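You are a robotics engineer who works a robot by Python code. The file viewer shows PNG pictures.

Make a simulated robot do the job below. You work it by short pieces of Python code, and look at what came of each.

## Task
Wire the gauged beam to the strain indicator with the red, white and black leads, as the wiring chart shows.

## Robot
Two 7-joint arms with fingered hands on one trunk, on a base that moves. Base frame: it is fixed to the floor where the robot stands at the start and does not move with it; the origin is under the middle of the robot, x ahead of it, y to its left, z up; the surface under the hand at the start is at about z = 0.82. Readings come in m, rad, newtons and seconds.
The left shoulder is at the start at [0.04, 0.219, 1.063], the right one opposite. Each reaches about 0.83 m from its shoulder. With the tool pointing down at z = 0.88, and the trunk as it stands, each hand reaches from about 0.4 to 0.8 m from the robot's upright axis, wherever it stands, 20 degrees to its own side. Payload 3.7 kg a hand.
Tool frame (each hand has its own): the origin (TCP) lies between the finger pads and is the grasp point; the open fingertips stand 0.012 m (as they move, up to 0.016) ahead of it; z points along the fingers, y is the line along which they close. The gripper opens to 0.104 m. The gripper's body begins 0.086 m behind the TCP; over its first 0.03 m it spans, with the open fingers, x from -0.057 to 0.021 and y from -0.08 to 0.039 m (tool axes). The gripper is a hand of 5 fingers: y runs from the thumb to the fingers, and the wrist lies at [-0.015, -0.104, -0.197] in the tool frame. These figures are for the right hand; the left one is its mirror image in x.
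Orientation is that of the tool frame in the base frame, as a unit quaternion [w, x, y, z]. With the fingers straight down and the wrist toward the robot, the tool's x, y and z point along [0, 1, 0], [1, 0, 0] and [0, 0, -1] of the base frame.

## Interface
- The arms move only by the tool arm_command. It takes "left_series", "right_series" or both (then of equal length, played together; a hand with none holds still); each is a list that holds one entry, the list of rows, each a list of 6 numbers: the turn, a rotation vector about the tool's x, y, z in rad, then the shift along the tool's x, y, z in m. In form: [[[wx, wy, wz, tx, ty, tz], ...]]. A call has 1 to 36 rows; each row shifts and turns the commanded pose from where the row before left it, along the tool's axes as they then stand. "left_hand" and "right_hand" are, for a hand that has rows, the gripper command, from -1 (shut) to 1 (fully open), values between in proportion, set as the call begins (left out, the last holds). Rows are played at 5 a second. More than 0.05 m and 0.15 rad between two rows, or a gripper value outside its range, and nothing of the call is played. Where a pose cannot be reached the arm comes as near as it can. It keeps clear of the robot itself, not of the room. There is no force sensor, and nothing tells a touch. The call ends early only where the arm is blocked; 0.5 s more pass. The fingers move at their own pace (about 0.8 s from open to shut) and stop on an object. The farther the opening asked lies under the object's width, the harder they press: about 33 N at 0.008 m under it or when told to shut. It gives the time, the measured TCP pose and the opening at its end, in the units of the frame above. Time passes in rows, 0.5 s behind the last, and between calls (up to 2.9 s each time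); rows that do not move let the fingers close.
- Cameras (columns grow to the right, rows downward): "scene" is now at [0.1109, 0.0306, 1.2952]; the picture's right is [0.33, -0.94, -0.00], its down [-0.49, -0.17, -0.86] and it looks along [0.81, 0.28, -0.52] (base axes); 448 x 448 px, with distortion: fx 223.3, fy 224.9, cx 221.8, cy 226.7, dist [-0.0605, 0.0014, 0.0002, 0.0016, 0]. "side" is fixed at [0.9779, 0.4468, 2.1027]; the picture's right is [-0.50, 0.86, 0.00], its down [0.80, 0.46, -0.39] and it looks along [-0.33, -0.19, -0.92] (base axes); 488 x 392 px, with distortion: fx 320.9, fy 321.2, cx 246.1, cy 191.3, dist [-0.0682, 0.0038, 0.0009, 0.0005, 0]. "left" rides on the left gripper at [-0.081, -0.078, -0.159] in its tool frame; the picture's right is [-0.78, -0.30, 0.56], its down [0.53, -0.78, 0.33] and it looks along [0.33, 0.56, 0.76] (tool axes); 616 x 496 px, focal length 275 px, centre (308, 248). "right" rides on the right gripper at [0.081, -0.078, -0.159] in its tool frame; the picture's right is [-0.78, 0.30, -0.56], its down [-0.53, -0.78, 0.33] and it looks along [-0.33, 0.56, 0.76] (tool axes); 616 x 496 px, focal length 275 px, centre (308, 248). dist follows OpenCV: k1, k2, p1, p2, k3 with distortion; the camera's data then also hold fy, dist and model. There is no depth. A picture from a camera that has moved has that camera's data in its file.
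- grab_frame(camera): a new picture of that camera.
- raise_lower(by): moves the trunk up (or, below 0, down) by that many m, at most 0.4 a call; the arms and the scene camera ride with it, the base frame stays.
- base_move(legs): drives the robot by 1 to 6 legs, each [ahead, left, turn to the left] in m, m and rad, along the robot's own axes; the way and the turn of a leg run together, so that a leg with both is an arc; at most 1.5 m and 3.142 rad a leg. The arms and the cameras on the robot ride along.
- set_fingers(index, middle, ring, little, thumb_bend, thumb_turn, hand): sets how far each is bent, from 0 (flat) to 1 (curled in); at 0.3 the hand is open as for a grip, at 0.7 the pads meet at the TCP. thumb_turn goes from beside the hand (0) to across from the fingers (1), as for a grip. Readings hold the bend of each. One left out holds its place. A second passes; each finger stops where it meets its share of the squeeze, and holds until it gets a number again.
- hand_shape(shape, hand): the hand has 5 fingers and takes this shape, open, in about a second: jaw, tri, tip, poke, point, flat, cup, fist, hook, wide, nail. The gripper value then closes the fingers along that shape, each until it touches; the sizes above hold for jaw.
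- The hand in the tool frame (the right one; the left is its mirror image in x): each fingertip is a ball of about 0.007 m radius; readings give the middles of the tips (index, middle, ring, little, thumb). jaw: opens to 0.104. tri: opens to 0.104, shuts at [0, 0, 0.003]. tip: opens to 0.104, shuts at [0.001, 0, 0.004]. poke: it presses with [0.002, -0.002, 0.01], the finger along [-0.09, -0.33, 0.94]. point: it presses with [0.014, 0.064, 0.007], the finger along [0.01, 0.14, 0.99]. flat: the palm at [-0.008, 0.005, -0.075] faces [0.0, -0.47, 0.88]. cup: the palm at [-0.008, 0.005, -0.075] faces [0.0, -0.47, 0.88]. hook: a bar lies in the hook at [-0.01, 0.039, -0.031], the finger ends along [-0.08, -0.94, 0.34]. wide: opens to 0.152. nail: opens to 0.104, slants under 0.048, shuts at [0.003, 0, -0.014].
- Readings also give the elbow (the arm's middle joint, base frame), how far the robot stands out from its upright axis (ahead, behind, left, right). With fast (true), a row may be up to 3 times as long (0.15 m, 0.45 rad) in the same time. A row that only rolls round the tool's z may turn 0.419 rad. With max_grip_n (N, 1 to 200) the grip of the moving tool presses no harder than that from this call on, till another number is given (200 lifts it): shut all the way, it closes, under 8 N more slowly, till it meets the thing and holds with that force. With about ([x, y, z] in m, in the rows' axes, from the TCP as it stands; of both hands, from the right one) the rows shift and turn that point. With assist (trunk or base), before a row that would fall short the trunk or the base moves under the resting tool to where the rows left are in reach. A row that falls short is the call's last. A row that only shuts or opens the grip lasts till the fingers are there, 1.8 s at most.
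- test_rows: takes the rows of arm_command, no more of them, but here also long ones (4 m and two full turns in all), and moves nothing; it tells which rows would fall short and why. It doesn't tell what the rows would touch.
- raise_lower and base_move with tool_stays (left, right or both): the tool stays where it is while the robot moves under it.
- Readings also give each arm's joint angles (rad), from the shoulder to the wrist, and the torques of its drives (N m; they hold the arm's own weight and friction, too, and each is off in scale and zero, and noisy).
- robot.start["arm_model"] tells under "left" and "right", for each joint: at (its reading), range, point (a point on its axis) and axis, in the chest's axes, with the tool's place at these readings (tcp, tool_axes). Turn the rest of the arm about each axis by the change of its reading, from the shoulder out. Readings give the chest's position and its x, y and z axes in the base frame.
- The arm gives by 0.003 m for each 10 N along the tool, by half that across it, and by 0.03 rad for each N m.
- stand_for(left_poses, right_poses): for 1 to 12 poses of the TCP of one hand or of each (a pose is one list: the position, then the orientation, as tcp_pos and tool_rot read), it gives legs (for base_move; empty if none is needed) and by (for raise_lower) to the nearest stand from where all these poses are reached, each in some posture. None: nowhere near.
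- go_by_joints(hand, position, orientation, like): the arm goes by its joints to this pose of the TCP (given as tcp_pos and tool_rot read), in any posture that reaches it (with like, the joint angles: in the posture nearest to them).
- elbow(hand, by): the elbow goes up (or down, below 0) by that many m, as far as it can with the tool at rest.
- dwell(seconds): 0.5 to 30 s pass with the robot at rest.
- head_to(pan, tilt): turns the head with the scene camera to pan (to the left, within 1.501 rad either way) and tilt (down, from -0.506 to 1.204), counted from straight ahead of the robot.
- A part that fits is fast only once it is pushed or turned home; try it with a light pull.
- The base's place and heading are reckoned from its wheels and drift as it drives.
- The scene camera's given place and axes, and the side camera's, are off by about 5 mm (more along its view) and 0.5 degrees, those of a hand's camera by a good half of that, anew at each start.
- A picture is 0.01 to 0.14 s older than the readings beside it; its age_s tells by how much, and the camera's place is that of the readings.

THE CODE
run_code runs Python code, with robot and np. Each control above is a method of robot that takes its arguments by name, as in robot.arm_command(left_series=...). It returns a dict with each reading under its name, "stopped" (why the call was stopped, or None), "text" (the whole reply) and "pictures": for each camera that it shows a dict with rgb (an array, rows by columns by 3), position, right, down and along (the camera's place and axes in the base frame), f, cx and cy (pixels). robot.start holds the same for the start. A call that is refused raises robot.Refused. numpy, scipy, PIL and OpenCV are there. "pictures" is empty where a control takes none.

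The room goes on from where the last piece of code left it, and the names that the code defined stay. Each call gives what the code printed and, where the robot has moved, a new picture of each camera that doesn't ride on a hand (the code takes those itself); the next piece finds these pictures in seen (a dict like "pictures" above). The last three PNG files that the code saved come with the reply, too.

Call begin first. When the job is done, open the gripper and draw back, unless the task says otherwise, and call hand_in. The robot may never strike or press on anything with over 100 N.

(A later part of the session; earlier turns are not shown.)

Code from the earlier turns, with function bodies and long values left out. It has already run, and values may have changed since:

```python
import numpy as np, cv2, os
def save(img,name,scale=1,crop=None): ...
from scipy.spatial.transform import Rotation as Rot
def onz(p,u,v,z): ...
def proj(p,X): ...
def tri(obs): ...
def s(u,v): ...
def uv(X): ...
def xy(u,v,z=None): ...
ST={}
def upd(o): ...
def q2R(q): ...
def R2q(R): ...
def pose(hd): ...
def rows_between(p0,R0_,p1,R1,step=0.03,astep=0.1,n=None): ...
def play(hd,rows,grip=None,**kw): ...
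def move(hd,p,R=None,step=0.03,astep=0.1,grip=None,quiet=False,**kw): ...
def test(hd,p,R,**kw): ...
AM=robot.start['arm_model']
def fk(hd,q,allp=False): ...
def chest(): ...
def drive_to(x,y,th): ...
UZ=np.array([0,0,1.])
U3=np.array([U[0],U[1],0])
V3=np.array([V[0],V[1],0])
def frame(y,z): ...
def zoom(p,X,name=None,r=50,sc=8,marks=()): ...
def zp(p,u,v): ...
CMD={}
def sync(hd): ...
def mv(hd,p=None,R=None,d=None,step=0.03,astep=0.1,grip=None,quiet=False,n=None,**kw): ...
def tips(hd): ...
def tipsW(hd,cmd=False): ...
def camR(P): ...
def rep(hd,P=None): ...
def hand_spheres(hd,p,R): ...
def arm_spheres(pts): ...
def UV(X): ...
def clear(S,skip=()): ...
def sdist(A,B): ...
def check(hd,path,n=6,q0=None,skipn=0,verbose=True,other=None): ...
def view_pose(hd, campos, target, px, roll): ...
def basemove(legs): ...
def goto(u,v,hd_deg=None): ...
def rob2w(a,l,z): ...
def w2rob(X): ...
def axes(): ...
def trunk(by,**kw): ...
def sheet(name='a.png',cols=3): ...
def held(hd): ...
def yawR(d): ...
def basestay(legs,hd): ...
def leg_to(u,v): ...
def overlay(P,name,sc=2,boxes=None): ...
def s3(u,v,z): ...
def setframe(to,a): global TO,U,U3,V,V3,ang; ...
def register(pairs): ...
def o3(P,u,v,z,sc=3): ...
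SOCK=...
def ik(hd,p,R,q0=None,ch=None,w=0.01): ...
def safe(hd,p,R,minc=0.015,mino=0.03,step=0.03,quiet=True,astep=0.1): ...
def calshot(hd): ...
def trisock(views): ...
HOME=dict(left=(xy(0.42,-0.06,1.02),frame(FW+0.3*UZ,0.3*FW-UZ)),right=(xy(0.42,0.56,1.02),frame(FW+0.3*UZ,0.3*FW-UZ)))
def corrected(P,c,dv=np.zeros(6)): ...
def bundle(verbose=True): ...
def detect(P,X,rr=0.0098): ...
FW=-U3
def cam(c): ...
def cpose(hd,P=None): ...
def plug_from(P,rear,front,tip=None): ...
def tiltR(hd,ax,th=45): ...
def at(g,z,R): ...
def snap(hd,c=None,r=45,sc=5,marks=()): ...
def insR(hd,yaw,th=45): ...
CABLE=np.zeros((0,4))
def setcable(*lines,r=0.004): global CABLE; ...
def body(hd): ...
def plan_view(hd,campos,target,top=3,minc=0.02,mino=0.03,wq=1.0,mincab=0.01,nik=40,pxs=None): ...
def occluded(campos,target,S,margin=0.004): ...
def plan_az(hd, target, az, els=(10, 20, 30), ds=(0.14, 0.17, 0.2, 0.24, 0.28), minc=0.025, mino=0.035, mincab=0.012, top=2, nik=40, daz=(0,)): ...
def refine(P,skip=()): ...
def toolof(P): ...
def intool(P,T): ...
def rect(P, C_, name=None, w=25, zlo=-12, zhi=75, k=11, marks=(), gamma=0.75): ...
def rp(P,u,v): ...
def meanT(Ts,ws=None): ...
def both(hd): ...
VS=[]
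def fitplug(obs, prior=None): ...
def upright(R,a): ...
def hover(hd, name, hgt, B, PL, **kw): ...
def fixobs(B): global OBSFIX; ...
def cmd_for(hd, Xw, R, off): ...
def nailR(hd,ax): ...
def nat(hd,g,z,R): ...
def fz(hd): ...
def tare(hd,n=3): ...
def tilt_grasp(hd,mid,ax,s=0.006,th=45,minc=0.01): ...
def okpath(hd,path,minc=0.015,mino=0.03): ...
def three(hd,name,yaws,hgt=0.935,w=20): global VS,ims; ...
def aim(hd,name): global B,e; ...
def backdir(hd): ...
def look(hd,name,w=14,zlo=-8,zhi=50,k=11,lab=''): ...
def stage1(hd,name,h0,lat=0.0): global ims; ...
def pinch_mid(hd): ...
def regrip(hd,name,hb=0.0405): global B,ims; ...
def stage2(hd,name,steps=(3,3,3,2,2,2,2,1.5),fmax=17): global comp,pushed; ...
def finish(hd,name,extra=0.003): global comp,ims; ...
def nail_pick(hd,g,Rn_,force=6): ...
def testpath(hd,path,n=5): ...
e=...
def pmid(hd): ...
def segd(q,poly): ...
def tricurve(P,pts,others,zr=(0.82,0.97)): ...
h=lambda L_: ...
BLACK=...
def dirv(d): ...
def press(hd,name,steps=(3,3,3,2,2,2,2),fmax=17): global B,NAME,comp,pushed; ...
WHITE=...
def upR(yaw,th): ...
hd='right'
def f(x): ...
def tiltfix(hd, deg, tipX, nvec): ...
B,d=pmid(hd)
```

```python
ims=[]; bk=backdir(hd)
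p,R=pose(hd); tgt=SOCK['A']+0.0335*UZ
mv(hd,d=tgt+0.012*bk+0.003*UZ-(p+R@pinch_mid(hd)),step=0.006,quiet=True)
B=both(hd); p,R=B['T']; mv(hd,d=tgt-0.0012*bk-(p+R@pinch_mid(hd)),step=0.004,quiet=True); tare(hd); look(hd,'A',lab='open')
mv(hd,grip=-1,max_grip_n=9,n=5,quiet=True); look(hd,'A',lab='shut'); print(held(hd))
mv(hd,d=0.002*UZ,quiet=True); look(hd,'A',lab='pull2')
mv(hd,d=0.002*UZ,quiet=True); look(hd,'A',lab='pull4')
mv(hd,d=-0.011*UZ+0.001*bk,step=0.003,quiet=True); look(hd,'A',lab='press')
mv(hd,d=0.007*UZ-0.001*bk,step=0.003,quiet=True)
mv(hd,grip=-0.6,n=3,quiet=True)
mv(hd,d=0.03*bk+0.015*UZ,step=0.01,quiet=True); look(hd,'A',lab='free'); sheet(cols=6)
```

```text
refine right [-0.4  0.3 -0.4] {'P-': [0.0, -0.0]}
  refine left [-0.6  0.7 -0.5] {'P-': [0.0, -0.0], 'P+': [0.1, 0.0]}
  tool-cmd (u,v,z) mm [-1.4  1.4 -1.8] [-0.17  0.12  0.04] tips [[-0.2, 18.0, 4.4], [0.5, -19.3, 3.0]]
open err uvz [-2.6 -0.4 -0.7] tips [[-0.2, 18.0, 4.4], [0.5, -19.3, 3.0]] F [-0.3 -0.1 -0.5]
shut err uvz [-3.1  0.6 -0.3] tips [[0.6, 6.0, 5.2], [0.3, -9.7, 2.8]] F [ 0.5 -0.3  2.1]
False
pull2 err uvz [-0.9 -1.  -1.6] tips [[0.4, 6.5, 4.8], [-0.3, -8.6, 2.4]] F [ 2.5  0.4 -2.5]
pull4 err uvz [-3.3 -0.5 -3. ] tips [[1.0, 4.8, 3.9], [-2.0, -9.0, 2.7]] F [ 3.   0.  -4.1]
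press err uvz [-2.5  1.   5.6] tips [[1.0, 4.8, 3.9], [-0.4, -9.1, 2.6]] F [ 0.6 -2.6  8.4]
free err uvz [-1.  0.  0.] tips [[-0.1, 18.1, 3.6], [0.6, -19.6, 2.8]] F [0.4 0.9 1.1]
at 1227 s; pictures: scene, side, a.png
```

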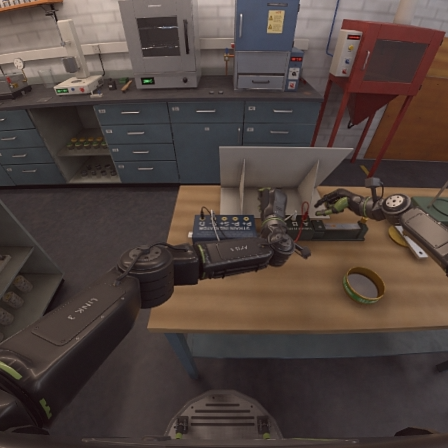

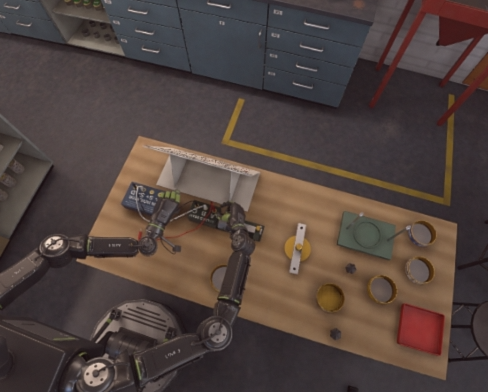

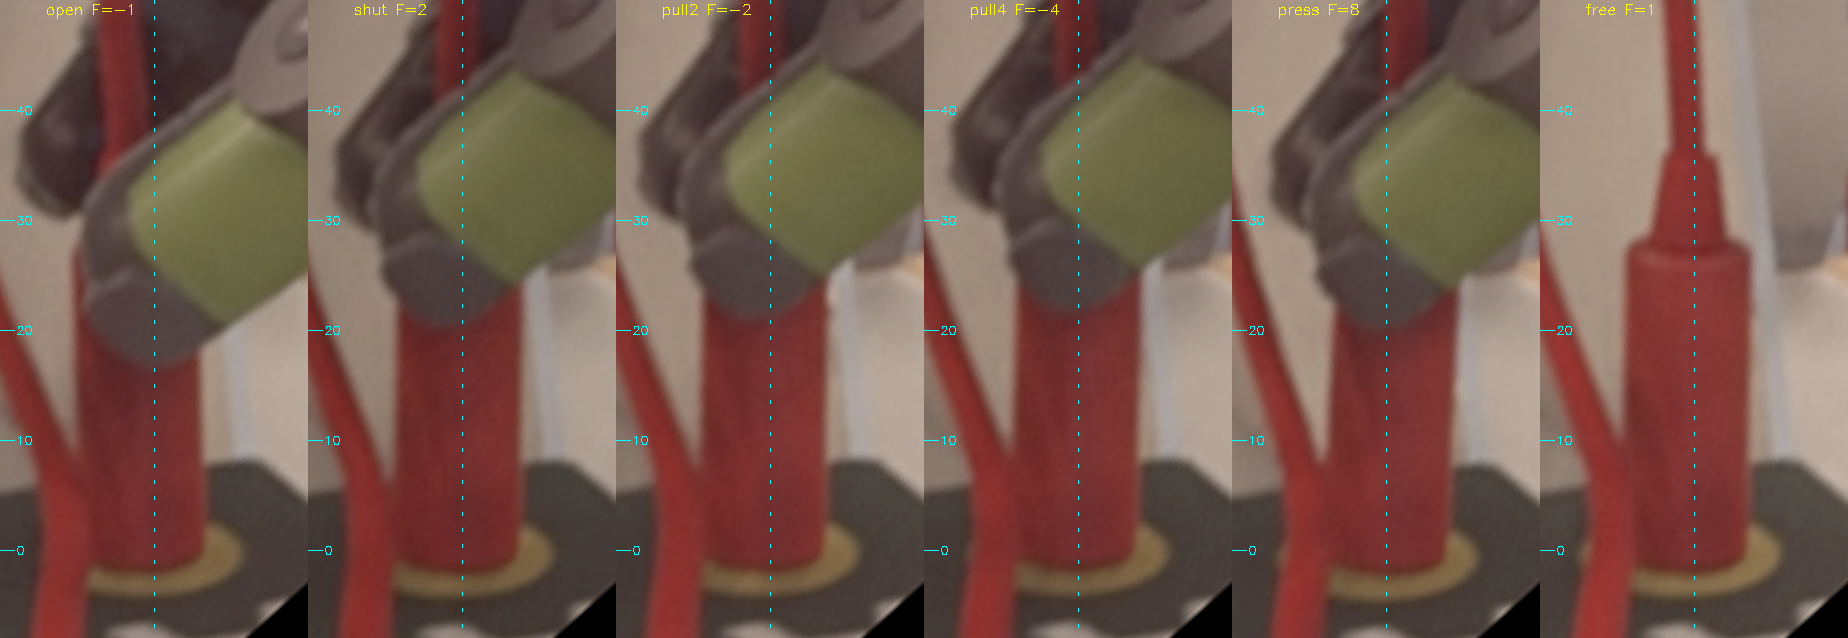

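```python
RED=[(0.254,0.476,0.907),(0.25,0.47,0.945),(0.25,0.46,0.91),(0.27,0.46,0.88),(0.34,0.44,0.86),(0.39,0.37,0.825),(0.43,0.245,0.823)]
setcable(BLACK,WHITE,RED,r=0.003)
mv('right',d=0.06*UZ+0.03*U3,step=0.02,quiet=True); print(safe('right',xy(0.42,0.58,1.03),HOME['right'][1]))
mv('left',d=0.06*UZ+0.04*U3-0.02*V3,step=0.02,quiet=True)
hd='left'
print(safe(hd,xy(0.42,0.20,0.97),frame(yawR(-20)@FW,-UZ))); K1=cam(hd)
print(safe(hd,xy(0.41,0.21,0.94),frame(yawR(-65)@FW,-UZ)),np.round(ST['left_joint angles'],2)); K2=cam(hd); KR=cam('right')
save(K1,'a.png',2); save(K2,'b.png',2); zoom(K2,xy(0.415,0.235,0.826),'c.png',r=45,sc=9);
```

```text
True
True
True [ 1.11  0.35 -1.11  1.53  1.2  -1.18 -0.14]
c.png origin 335 256 scale 9
at 1237 s; pictures: scene, side, a.png, b.png, c.png
```

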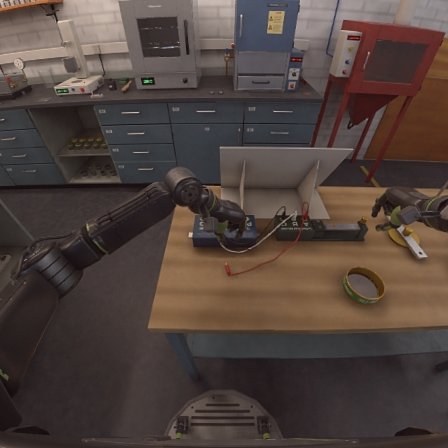

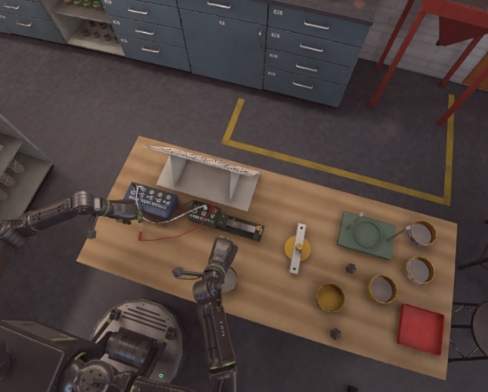

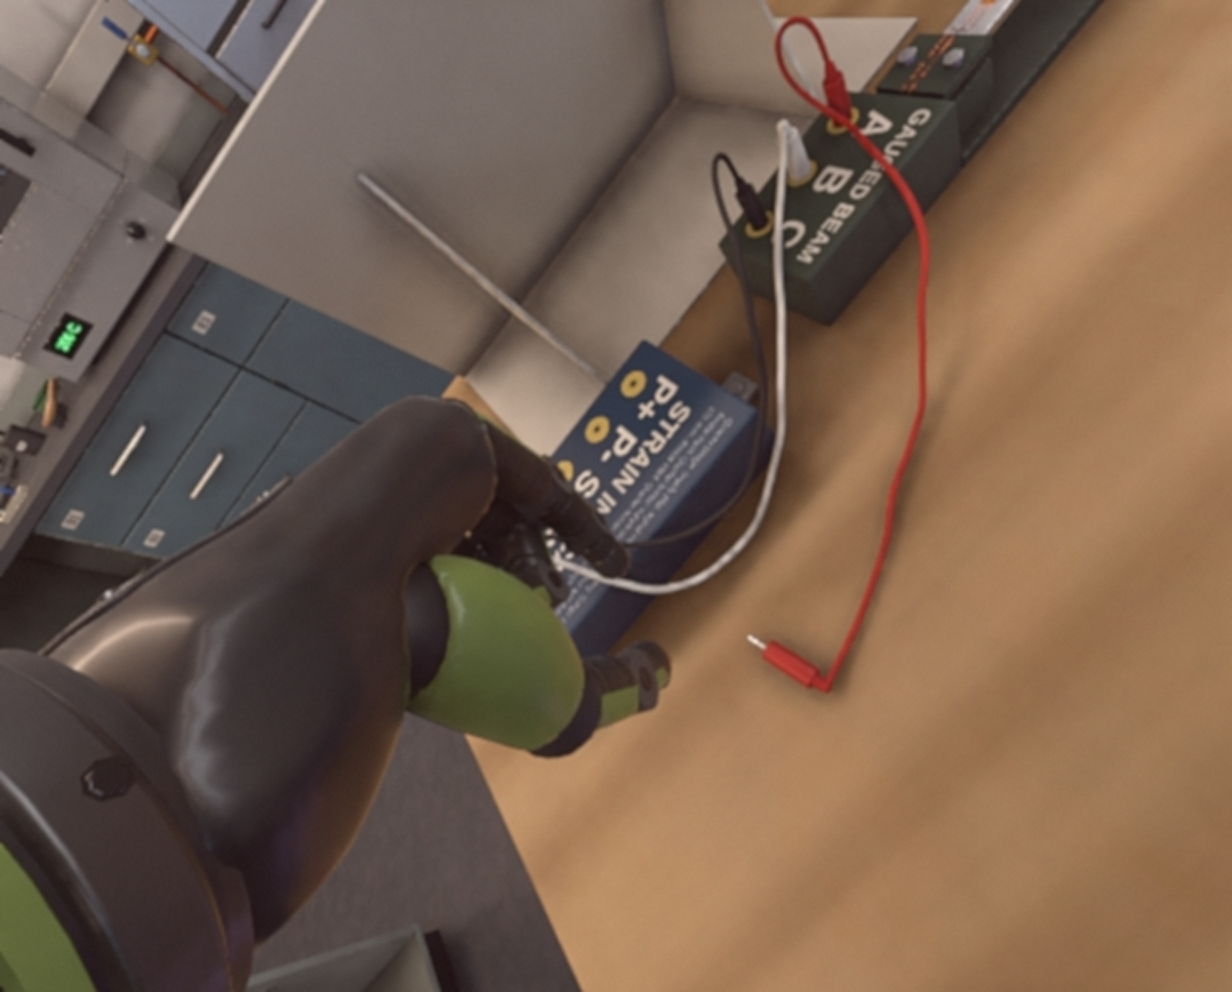

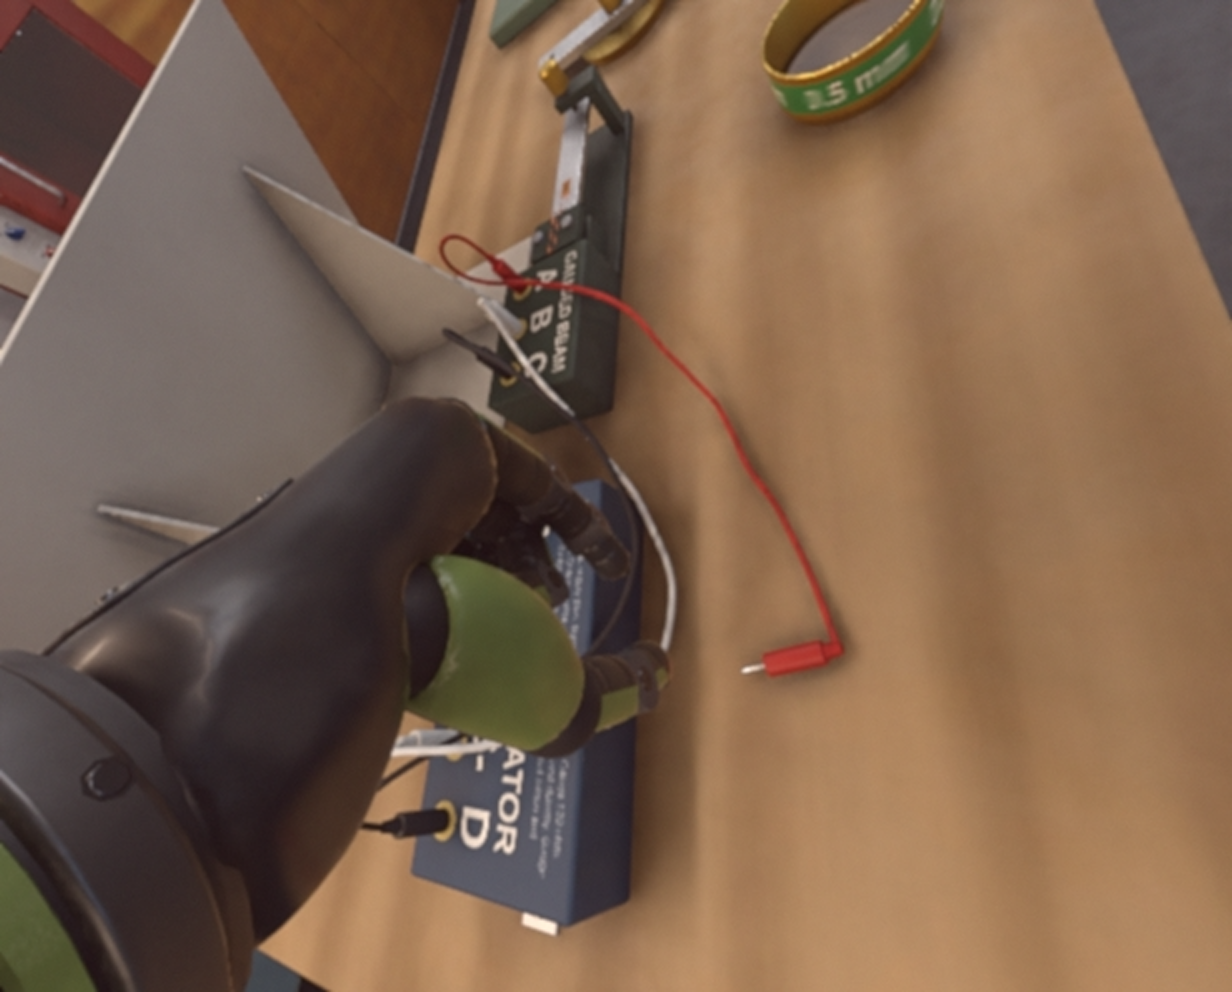

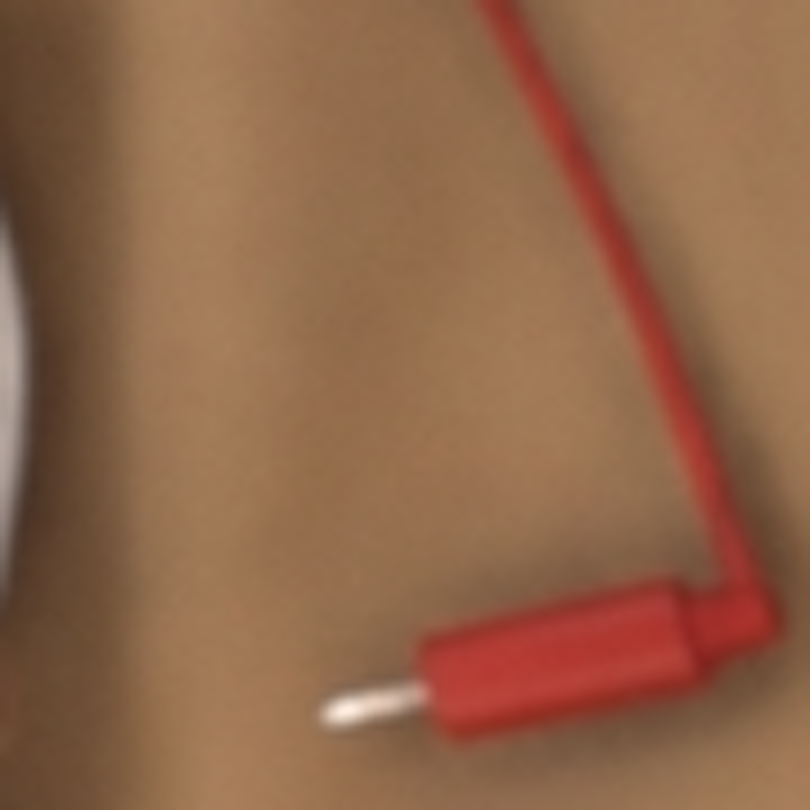

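```python
mid,ax=plug_from(K2,(688,632),(437,690),(320,716))
w1=h([(783,128),(779,220),(780,320),(779,440),(768,500),(745,545),(710,575),(665,588),(610,582),(560,560)])
w2=h([(482,300),(520,355),(570,412),(615,465),(645,515),(667,570),(672,610),(665,650),(620,720),(500,747),(395,750)])
bb1=h([(738,180),(722,155),(716,185),(735,260),(757,350),(763,420),(752,475),(720,515),(680,535),(630,543)])
bb2=h([(475,350),(447,332),(480,350),(560,400),(610,465),(637,520),(637,570),(620,615),(595,648),(450,740),(380,785)])
print('white'); w=tricurve(K1,w1[1:],[(K2,w2)]); print('black'); b=tricurve(K1,bb1[3:],[(K2,bb2)])
save(KR,'a.png',2)
for hd_ in ('left','right'):
    for yw in (-15,0,15,30,45,60,75):
        R=insR(hd_,yw); p=at(SOCK['P+'],0.897,R); S=hand_spheres(hd_,p,R)
        dc=np.linalg.norm(S[:,None,:3]-CABLE[None,:,:3],axis=2)-S[:,3:4]-0.002
        q,ep,ea,pts=ik(hd_,p,R); rng=np.array(AM[hd_]['range'])
        print(hd_,yw,'box',clear(S),'cable %.3f sph %d'%(dc.min(),dc.min(1).argmin()),'ik %.3f margin %.2f'%(ep+ea*.1,np.minimum(q-rng[:,0],rng[:,1]-q).min()),np.round(q[5],2))
```

```text
plug mid uv [0.4305 0.2079 0.826 ] len 0.0273 pin 0.0136 dir (0=fwd,+left) 12.2
white
[0.279 0.396 0.884] res 0.0
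[0.316 0.349 0.871] res 0.0
[0.341 0.3   0.829] res 0.0
[0.357 0.268 0.82 ] res 2.7
[0.395 0.241 0.882] res 3.1
[0.378 0.215 0.855] res 0.0
[0.357 0.19  0.846] res 0.0
[0.335 0.171 0.861] res 0.1
[0.312 0.163 0.883] res 0.1
black
[0.328 0.339 0.94 ] res 0.0
[0.361 0.312 0.928] res 0.1
[0.366 0.293 0.896] res 0.0
[0.356 0.272 0.852] res 0.0
[0.417 0.247 0.956] res 0.0
[0.354 0.221 0.867] res 0.1
[0.343 0.201 0.883] res 0.1
left -15 box (0.0058, 'plugS-', 10) cable 0.009 sph 10 ik 0.000 margin 0.31 -0.77
left 0 box (0.0065, 'plugS-', 9) cable 0.009 sph 10 ik 0.000 margin 0.43 -0.65
left 15 box (0.0044, 'plugS-', 9) cable 0.011 sph 9 ik 0.000 margin 0.35 -0.77
left 30 box (0.0157, 'plugS-', 9) cable 0.015 sph 9 ik 0.000 margin 0.30 -0.9
left 45 box (0.0201, 'ind', 5) cable 0.018 sph 9 ik 0.000 margin 0.28 -1.1
left 60 box (0.0201, 'ind', 5) cable 0.028 sph 9 ik 0.000 margin 0.19 -1.29
left 75 box (0.0201, 'ind', 5) cable 0.023 sph 10 ik 0.005 margin 0.01 -1.37
right -15 box (0.001, 'plugC', 10) cable -0.005 sph 10 ik 0.000 margin 0.64 -0.9
right 0 box (0.0049, 'plugC', 10) cable -0.013 sph 10 ik 0.000 margin 0.90 -0.56
right 15 box (0.0112, 'plugC', 9) cable -0.019 sph 10 ik 0.000 margin 0.95 -0.54
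right 30 box (0.0211, 'ind', 1) cable -0.013 sph 10 ik 0.000 margin 0.90 -0.8
right 45 box (0.0211, 'ind', 1) cable -0.007 sph 9 ik 0.000 margin 0.82 -1.06
right 60 box (0.0211, 'ind', 1) cable -0.007 sph 9 ik 0.000 margin 0.61 -1.32
right 75 box (0.0202, 'ind', 5) cable -0.001 sph 9 ik 0.000 margin 0.43 -1.54
at 1237 s; pictures: a.png
```

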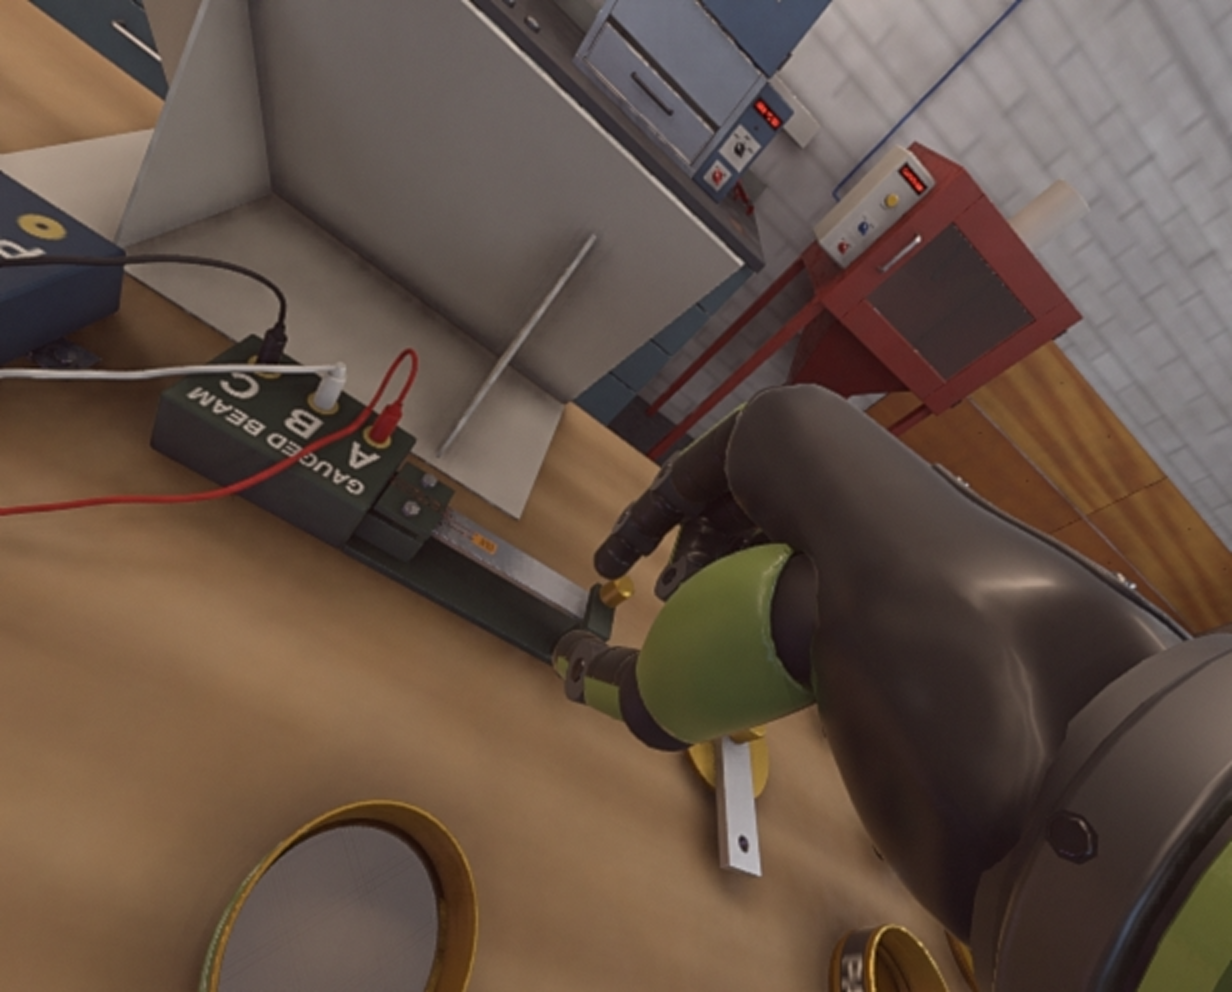

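```python
WHITE=[(0.256,0.435,0.905),(0.279,0.396,0.886),(0.316,0.349,0.871),(0.355,0.295,0.85),(0.377,0.25,0.848),(0.375,0.215,0.852),(0.357,0.19,0.862),(0.335,0.171,0.882),(0.30,0.16,0.91),(0.265,0.155,0.918),(0.254,0.16,0.905)]
RED=[(0.254,0.476,0.907),(0.25,0.47,0.945),(0.25,0.46,0.91),(0.27,0.46,0.88),(0.34,0.44,0.86),(0.39,0.37,0.825)]
setcable(BLACK,WHITE,RED,r=0.003)
Rg=tiltR(hd,ax); g=mid-0.006*ax
print(sdist(hand_spheres(hd,at(g,0.827,Rg),Rg),CABLE)); check(hd,[(at(g,0.87,Rg),Rg),(at(g,0.827,Rg),Rg)],skipn=2)
if safe(hd,at(g,0.87,Rg),Rg):
    ims=[]; P=snap(hd,c=(330,290),r=45,sc=10,marks=[g,mid-0.014*ax,mid+0.028*ax]); sheet(cols=1)
    er=(toolof(P)[0]+pose(hd)[0])/2-CMD[hd][0]; print('err uvz',np.array([U3,V3,UZ])@er); er[2]=0
```

```text
0.053558912948301125
  leg: clear (0.0582, 'table', 4) other 0.280 ikerr 0.0000 margin 0.59 q [ 0.83  0.45 -1.37  1.92  0.16 -0.98 -0.07]
  leg: clear (0.0152, 'table', 4) other 0.301 ikerr 0.0000 margin 0.60 q [ 0.76  0.44 -1.39  1.83  0.07 -0.89 -0.04]
   cam-derived err [-2.7  1.7  1.7] [-0.06 -0.07 -0.12] tips [[0.3, 18.5, 4.1], [0.2, -21.5, 3.3]] bend [0.6, 0.93, 0.95, 0.96, 0.61, 1.0] tq [11.93, 0.23, 6.15, 4.37]
err uvz [-0.0027  0.0024  0.0006]
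at 1239 s; pictures: scene, side, a.png
```

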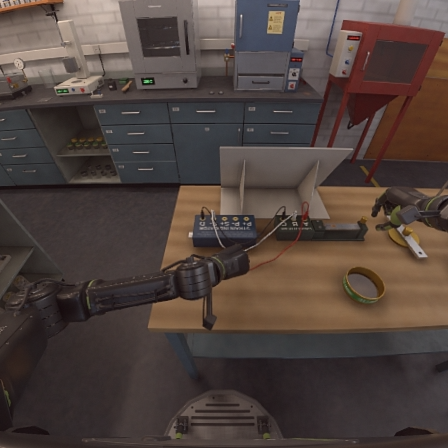

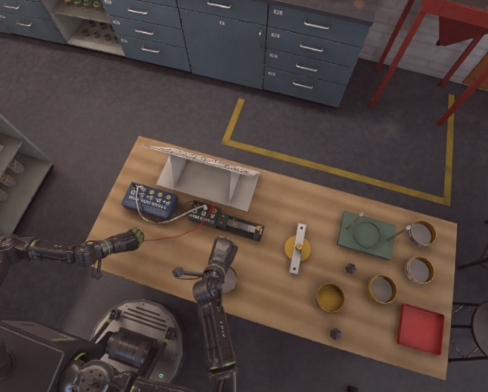

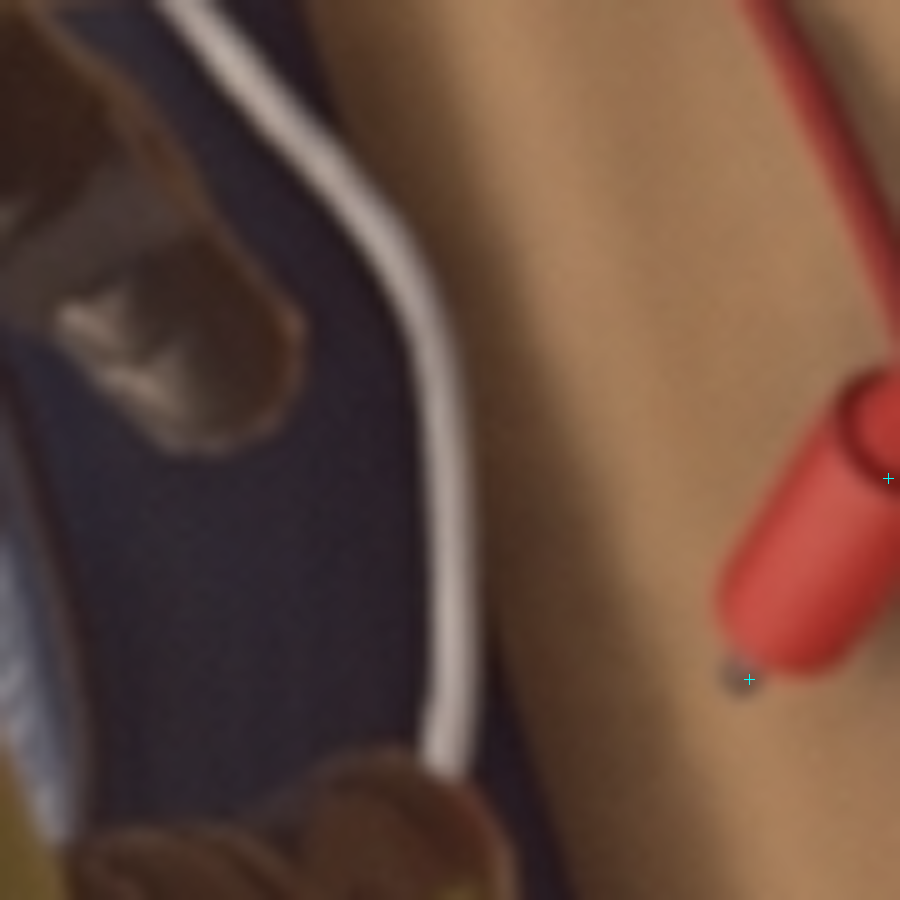

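```python
ims=[]
res=tilt_grasp(hd,mid-0.7*er,ax); sheet(cols=4)
```

```text
leg: clear (0.0172, 'table', 4) other 0.310 ikerr 0.0000 margin 0.62 q [ 0.79  0.46 -1.42  1.85  0.07 -0.89 -0.01]
   cam-derived err [-1.7  2.8  0.6] [-0.19 -0.13 -0.15] tips [[-0.2, 16.0, 4.5], [0.1, -17.1, 3.2]] bend [0.63, 0.93, 0.95, 0.96, 0.62, 1.0] tq [11.24, -0.47, 5.85, 4.64]
  z 0.829 F [ 0.7 -0.4  1.4]
  z 0.8275 F [ 1.3 -1.   1.7]
  z 0.826 F [ 0.8 -0.6  2.6]
  z 0.8248 F [-0.8  1.3  4. ]
   cam-derived err [-2.3  3.3  1.7] [ 0.    0.13 -0.18] tips [[-0.8, 13.6, 3.0], [0.0, -13.0, 2.0]] bend [0.66, 0.96, 0.98, 0.99, 0.63, 1.0] tq [8.8, 1.48, 4.39, 3.51]
   cam-derived err [-2.   3.3  1.8] [ 0.06  0.12 -0.19] tips [[-0.9, 11.3, 2.9], [-0.6, -11.3, 1.9]] bend [0.67, 1.0, 1.0, 1.0, 0.66, 1.0] tq [9.21, 0.86, 4.78, 3.25]
   cam-derived err [-2.5  2.9  1.3] [-0.08 -0.05 -0.18] tips [[-0.1, 11.0, 4.3], [-1.0, -12.0, 1.7]] bend [0.66, 0.97, 0.99, 1.0, 0.66, 1.0] tq [11.64, 0.49, 5.69, 4.8]
held True
at 1249 s; pictures: scene, side, a.png
```

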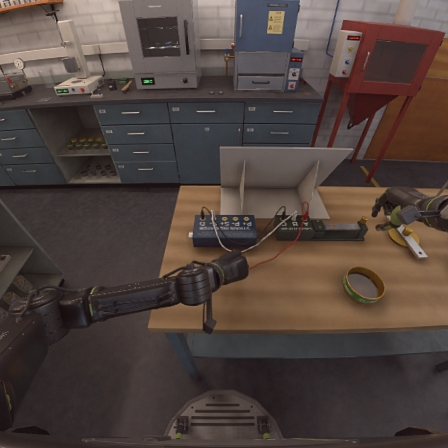

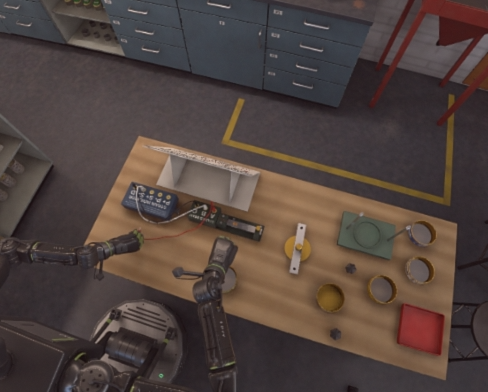

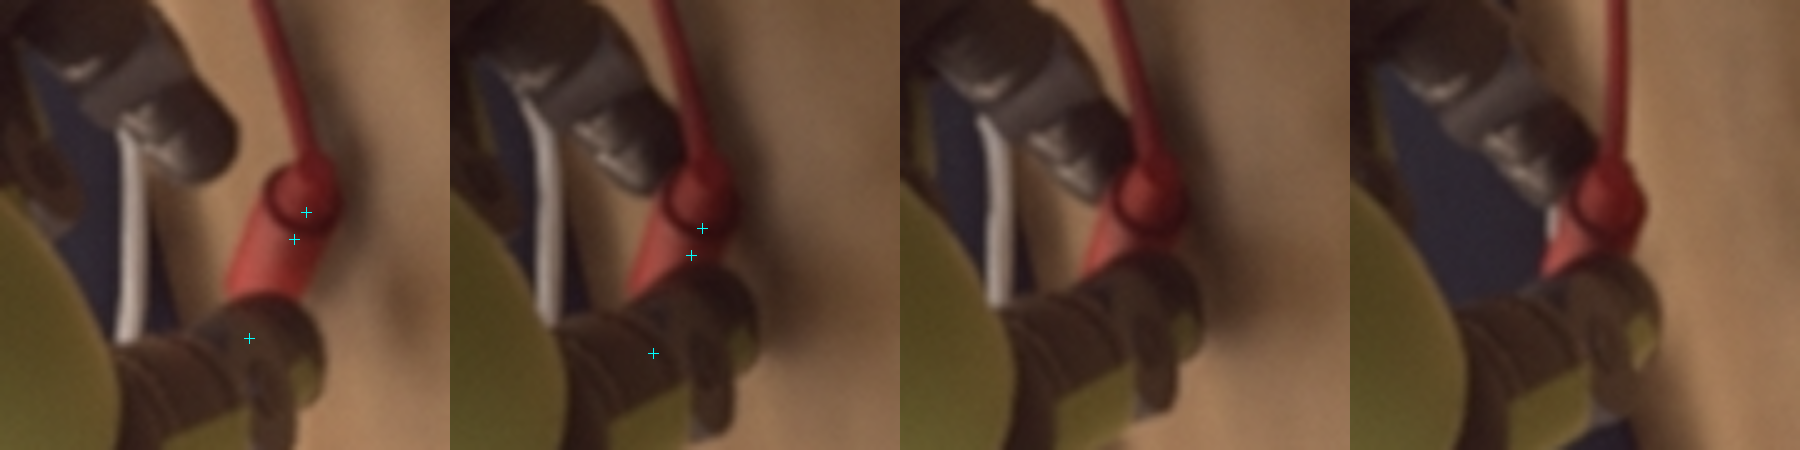

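```python
R0=CMD[hd][1]; Ri=insR(hd,35); w=Rot.from_matrix(R0.T@Ri).as_rotvec(); Rs=[R0@Rot.from_rotvec(w*t).as_matrix() for t in (0,0.5,1)]
path=[(xy(0.435,0.22,0.90),Rs[0]),(xy(0.42,0.24,0.96),Rs[1]),(at(xy(0.37,0.26,0),0.985,Ri),Ri),(at(xy(0.28,0.272,0),0.975,Ri),Ri),(at(SOCK['P+'],0.94,Ri),Ri)]
check(hd,path); print(okpath(hd,path))
if okpath(hd,path) and testpath(hd,path):
    ims=[]; mv(hd,grip=-1,max_grip_n=8,n=2,quiet=True)
    for p,R in path:
        o=mv(hd,p,R,step=0.013,astep=0.06,quiet=True)
        ims.append(zoom(cam(hd),(330,280),r=150,sc=1.5)); print(held(hd),np.round(ST['left_joint angles'],2))
        if not held(hd) or o.get('stopped'): break
    sheet(cols=3); save(cam('scene'),'b.png',4,(130,150,370,330)); save(cam('right'),'c.png',2)
```

```text
leg: clear (0.029, 'table', 1) other 0.274 ikerr 0.0000 margin 0.57 q [ 0.91  0.43 -1.37  1.94  0.23 -1.04 -0.06]
  leg: clear (0.0768, 'ind', 0) other 0.195 ikerr 0.0000 margin 0.55 q [ 0.64  0.21 -0.93  1.97 -0.   -1.28  0.72]
  leg: clear (0.0987, 'table', 21) other 0.170 ikerr 0.0000 margin 0.31 q [ 0.56 -0.09 -0.69  1.79 -0.22 -1.45  1.58]
  leg: clear (0.0739, 'plugS-', 5) other 0.197 ikerr 0.0000 margin 0.33 q [ 0.84 -0.05 -0.8   1.37 -0.03 -1.23  1.74]
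  leg: clear (0.041, 'plugS-', 5) other 0.228 ikerr 0.0000 margin 0.36 q [ 0.91 -0.03 -0.92  1.18  0.02 -1.07  1.85]
True
every row is in reach
True [ 0.92  0.42 -1.36  1.93  0.23 -1.05 -0.07]
True [ 0.65  0.2  -0.94  1.96 -0.   -1.29  0.72]
True [ 0.68  0.02 -0.83  1.78 -0.1  -1.49  1.75]
True [ 0.88 -0.02 -0.85  1.37  0.01 -1.23  1.78]
True [ 0.92 -0.03 -0.93  1.18  0.04 -1.08  1.85]
at 1263 s; pictures: scene, side, a.png, b.png, c.png
```

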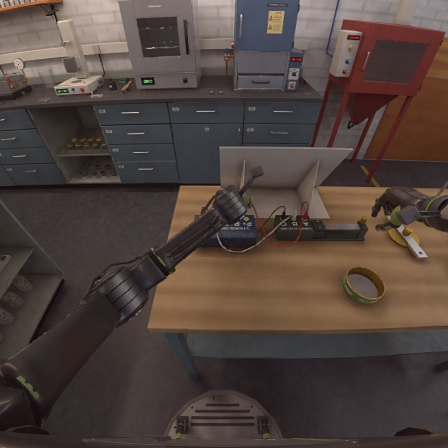

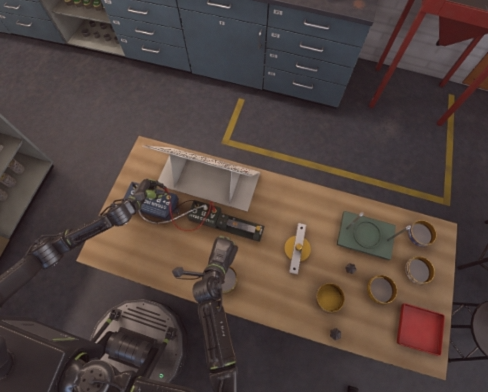

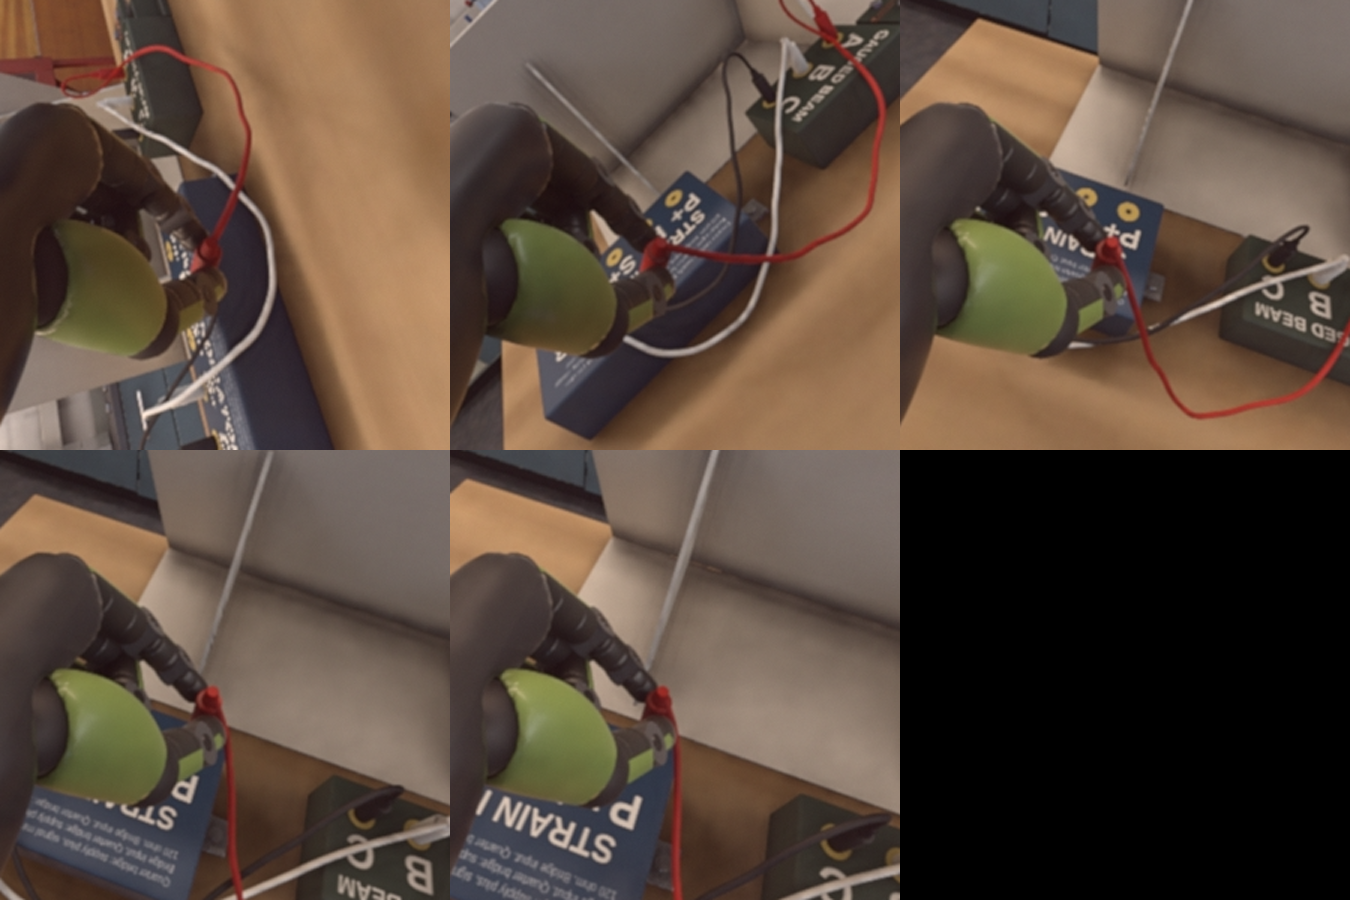

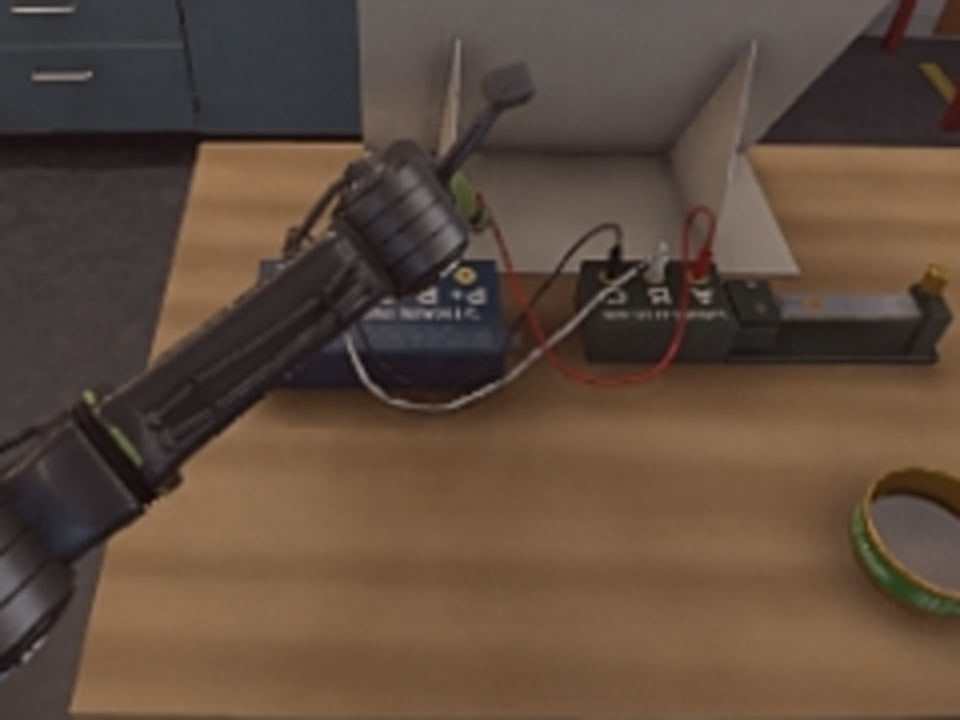

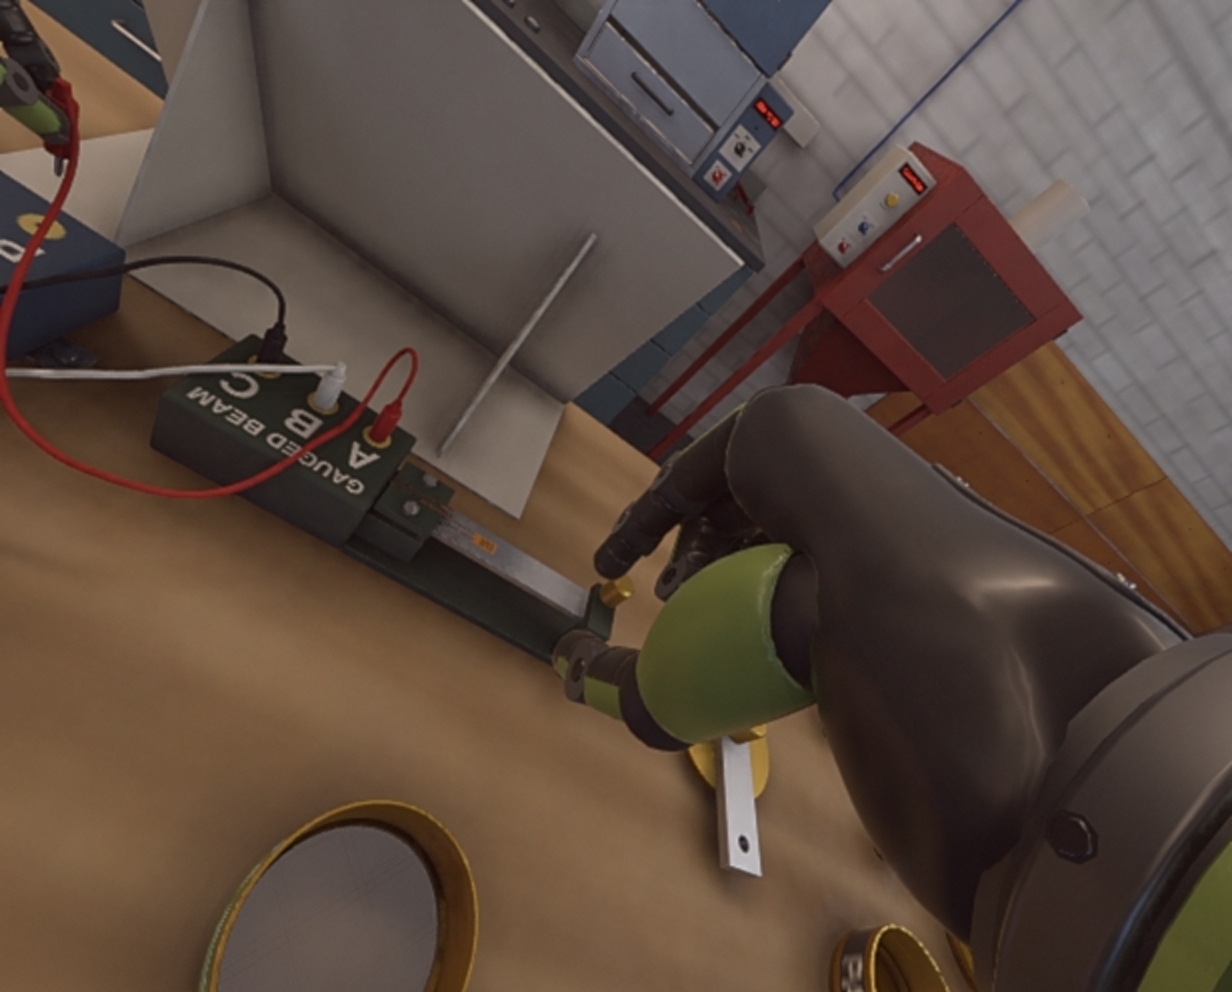

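```python
RED=[(0.254,0.476,0.907),(0.25,0.47,0.945),(0.25,0.46,0.91),(0.27,0.46,0.88),(0.335,0.445,0.865),(0.375,0.40,0.85),(0.37,0.35,0.86),(0.335,0.315,0.89),(0.285,0.295,0.925),(0.256,0.278,0.958)]
setcable(BLACK,WHITE,RED,r=0.003)
zoom(cam('scene'),xy(0.3,0.36,0.88),'a.png',r=60,sc=7,marks=[xy(*a) for a in RED+BLACK])
NAME='P+'
for az in (10,0,-10,-40,-55,-70):
    G=plan_az('right',SOCK['P+']+0.025*UZ,az,els=(14,20),ds=(0.15,0.17,0.19,0.22))
```

```text
a.png origin 213 168 scale 7
az 10 el 14 d 0.17 tcp [0.269 0.364 0.982] px (0.85, 0.1) margin 0.59 (0.0401, 'plugC', 1) other 0.039 turn 0.98
az 10 el 14 d 0.17 tcp [0.257 0.339 0.998] px (0.8, 0.55) margin 0.60 (0.0636, 'table', 13) other 0.035 turn 1.12
az 0 el 14 d 0.15 tcp [0.256 0.396 0.979] px (0.8, -0.5) margin 0.63 (0.0314, 'plugC', 1) other 0.040 turn 1.03
az 0 el 14 d 0.17 tcp [0.254 0.367 0.979] px (0.85, 0.1) margin 0.80 (0.0336, 'plugC', 1) other 0.050 turn 0.96
az -10 el 14 d 0.15 tcp [0.234 0.391 0.984] px (0.8, -0.5) margin 0.90 (0.0349, 'plugC', 6) other 0.047 turn 1.07
az -10 el 14 d 0.15 tcp [0.218 0.34  0.994] px (0.85, 0.1) margin 0.83 (0.0454, 'plugC', 7) other 0.038 turn 1.12
az -40 el 14 d 0.15 tcp [0.178 0.366 0.982] px (0.8, -0.5) margin 0.88 (0.0253, 'ch4', 5) other 0.071 turn 1.23
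az -40 el 14 d 0.15 tcp [0.187 0.316 0.991] px (0.85, 0.1) margin 0.78 (0.0263, 'ch4', 5) other 0.063 turn 1.33
az -55 el 14 d 0.17 tcp [0.167 0.339 0.943] px (0.3, -0.45) margin 0.79 (0.0269, 'plugC', 7) other 0.044 turn 1.49
az -55 el 14 d 0.17 tcp [0.179 0.345 1.008] px (0.8, -0.5) margin 0.91 (0.0275, 'ch3', 1) other 0.073 turn 1.55
az -70 no view 0
at 1263 s; pictures: a.png
```

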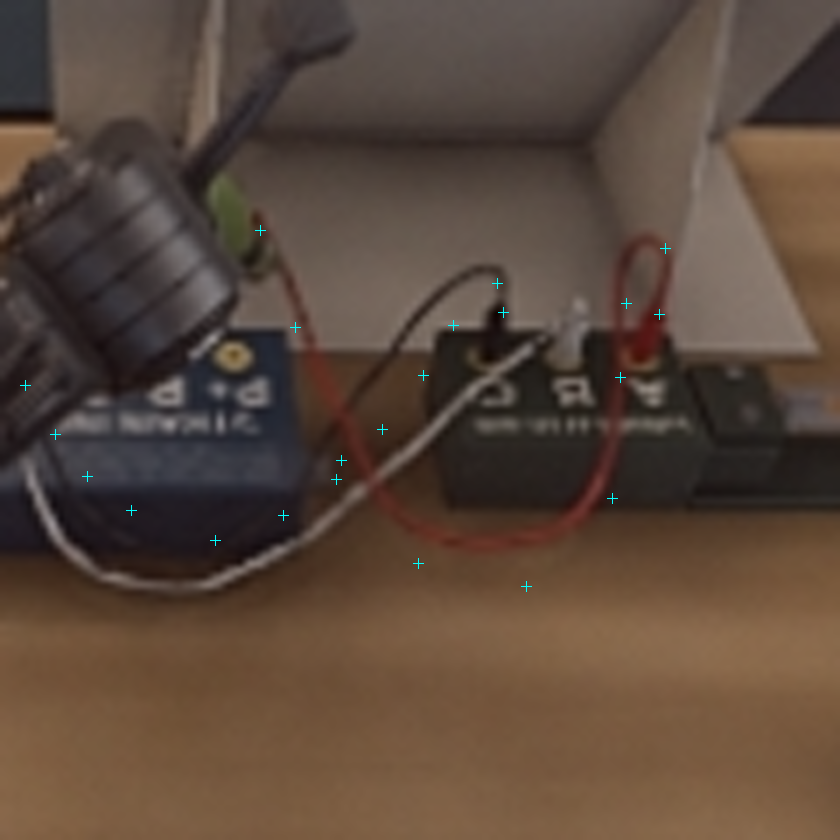

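```python
G=plan_az('right',SOCK['P+']+0.025*UZ,-3,els=(14,17),ds=(0.16,0.175),daz=(-3,0,3),mino=0.05,top=4)
p_,R_=G[0][1:3]
ok=safe('right',p_+0.04*UZ+0.07*U3+0.07*V3,R_) and safe('right',p_,R_,step=0.02)
print(ok,np.round(uv(np.array(ST['right_elbow'])),2))
if ok:
    three('left','P+',[58,-5,38],hgt=0.94)
    save(VS[-1],'b.png',2); print(np.round(ST['left_joint angles'],2))
```

```text
az 0 el 14 d 0.17 tcp [0.288 0.413 0.952] px (0.8, -0.5) margin 0.55 (0.0277, 'plugC', 0) other 0.058 turn 0.84
az -3 el 14 d 0.17 tcp [0.278 0.41  0.963] px (0.8, -0.5) margin 0.64 (0.0273, 'plugC', 1) other 0.062 turn 0.89
az -6 el 14 d 0.17 tcp [0.269 0.405 0.975] px (0.8, -0.5) margin 0.73 (0.0301, 'plugC', 1) other 0.059 turn 0.96
az 0 el 14 d 0.17 tcp [0.259 0.367 0.98 ] px (0.85, 0.1) margin 0.80 (0.0347, 'plugC', 1) other 0.051 turn 0.96
True [0.64 0.58 1.08]
  refine left [0. 0. 0.] {}
  refine right [0. 0. 0.] {}
  tool-cmd (u,v,z) mm [-2.3  3.3 -0.5] [-0.11 -0.12 -0.17] tips [[-1.2, 10.9, 4.2], [0.3, -10.2, 2.2]]
  refine left [ 0.2  1.  -0.2] {'S+': [0.1, 0.0]}
  refine right [0. 0. 0.] {}
  tool-cmd (u,v,z) mm [-2.   2.5 -0.7] [-0.19  0.02 -0.02] tips [[-1.2, 10.9, 4.2], [-0.1, -11.8, 2.0]]
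  refine left [0. 0. 0.] {}
  refine right [0. 0. 0.] {}
  tool-cmd (u,v,z) mm [-2.1  3.5  1.3] [ 0.08 -0.09 -0.1 ] tips [[-1.2, 10.9, 4.2], [-0.1, -11.8, 2.0]]
[ 1.17  0.06 -1.38  1.18  0.26 -1.08  2.24]
at 1276 s; pictures: scene, side, a.png, b.png
```

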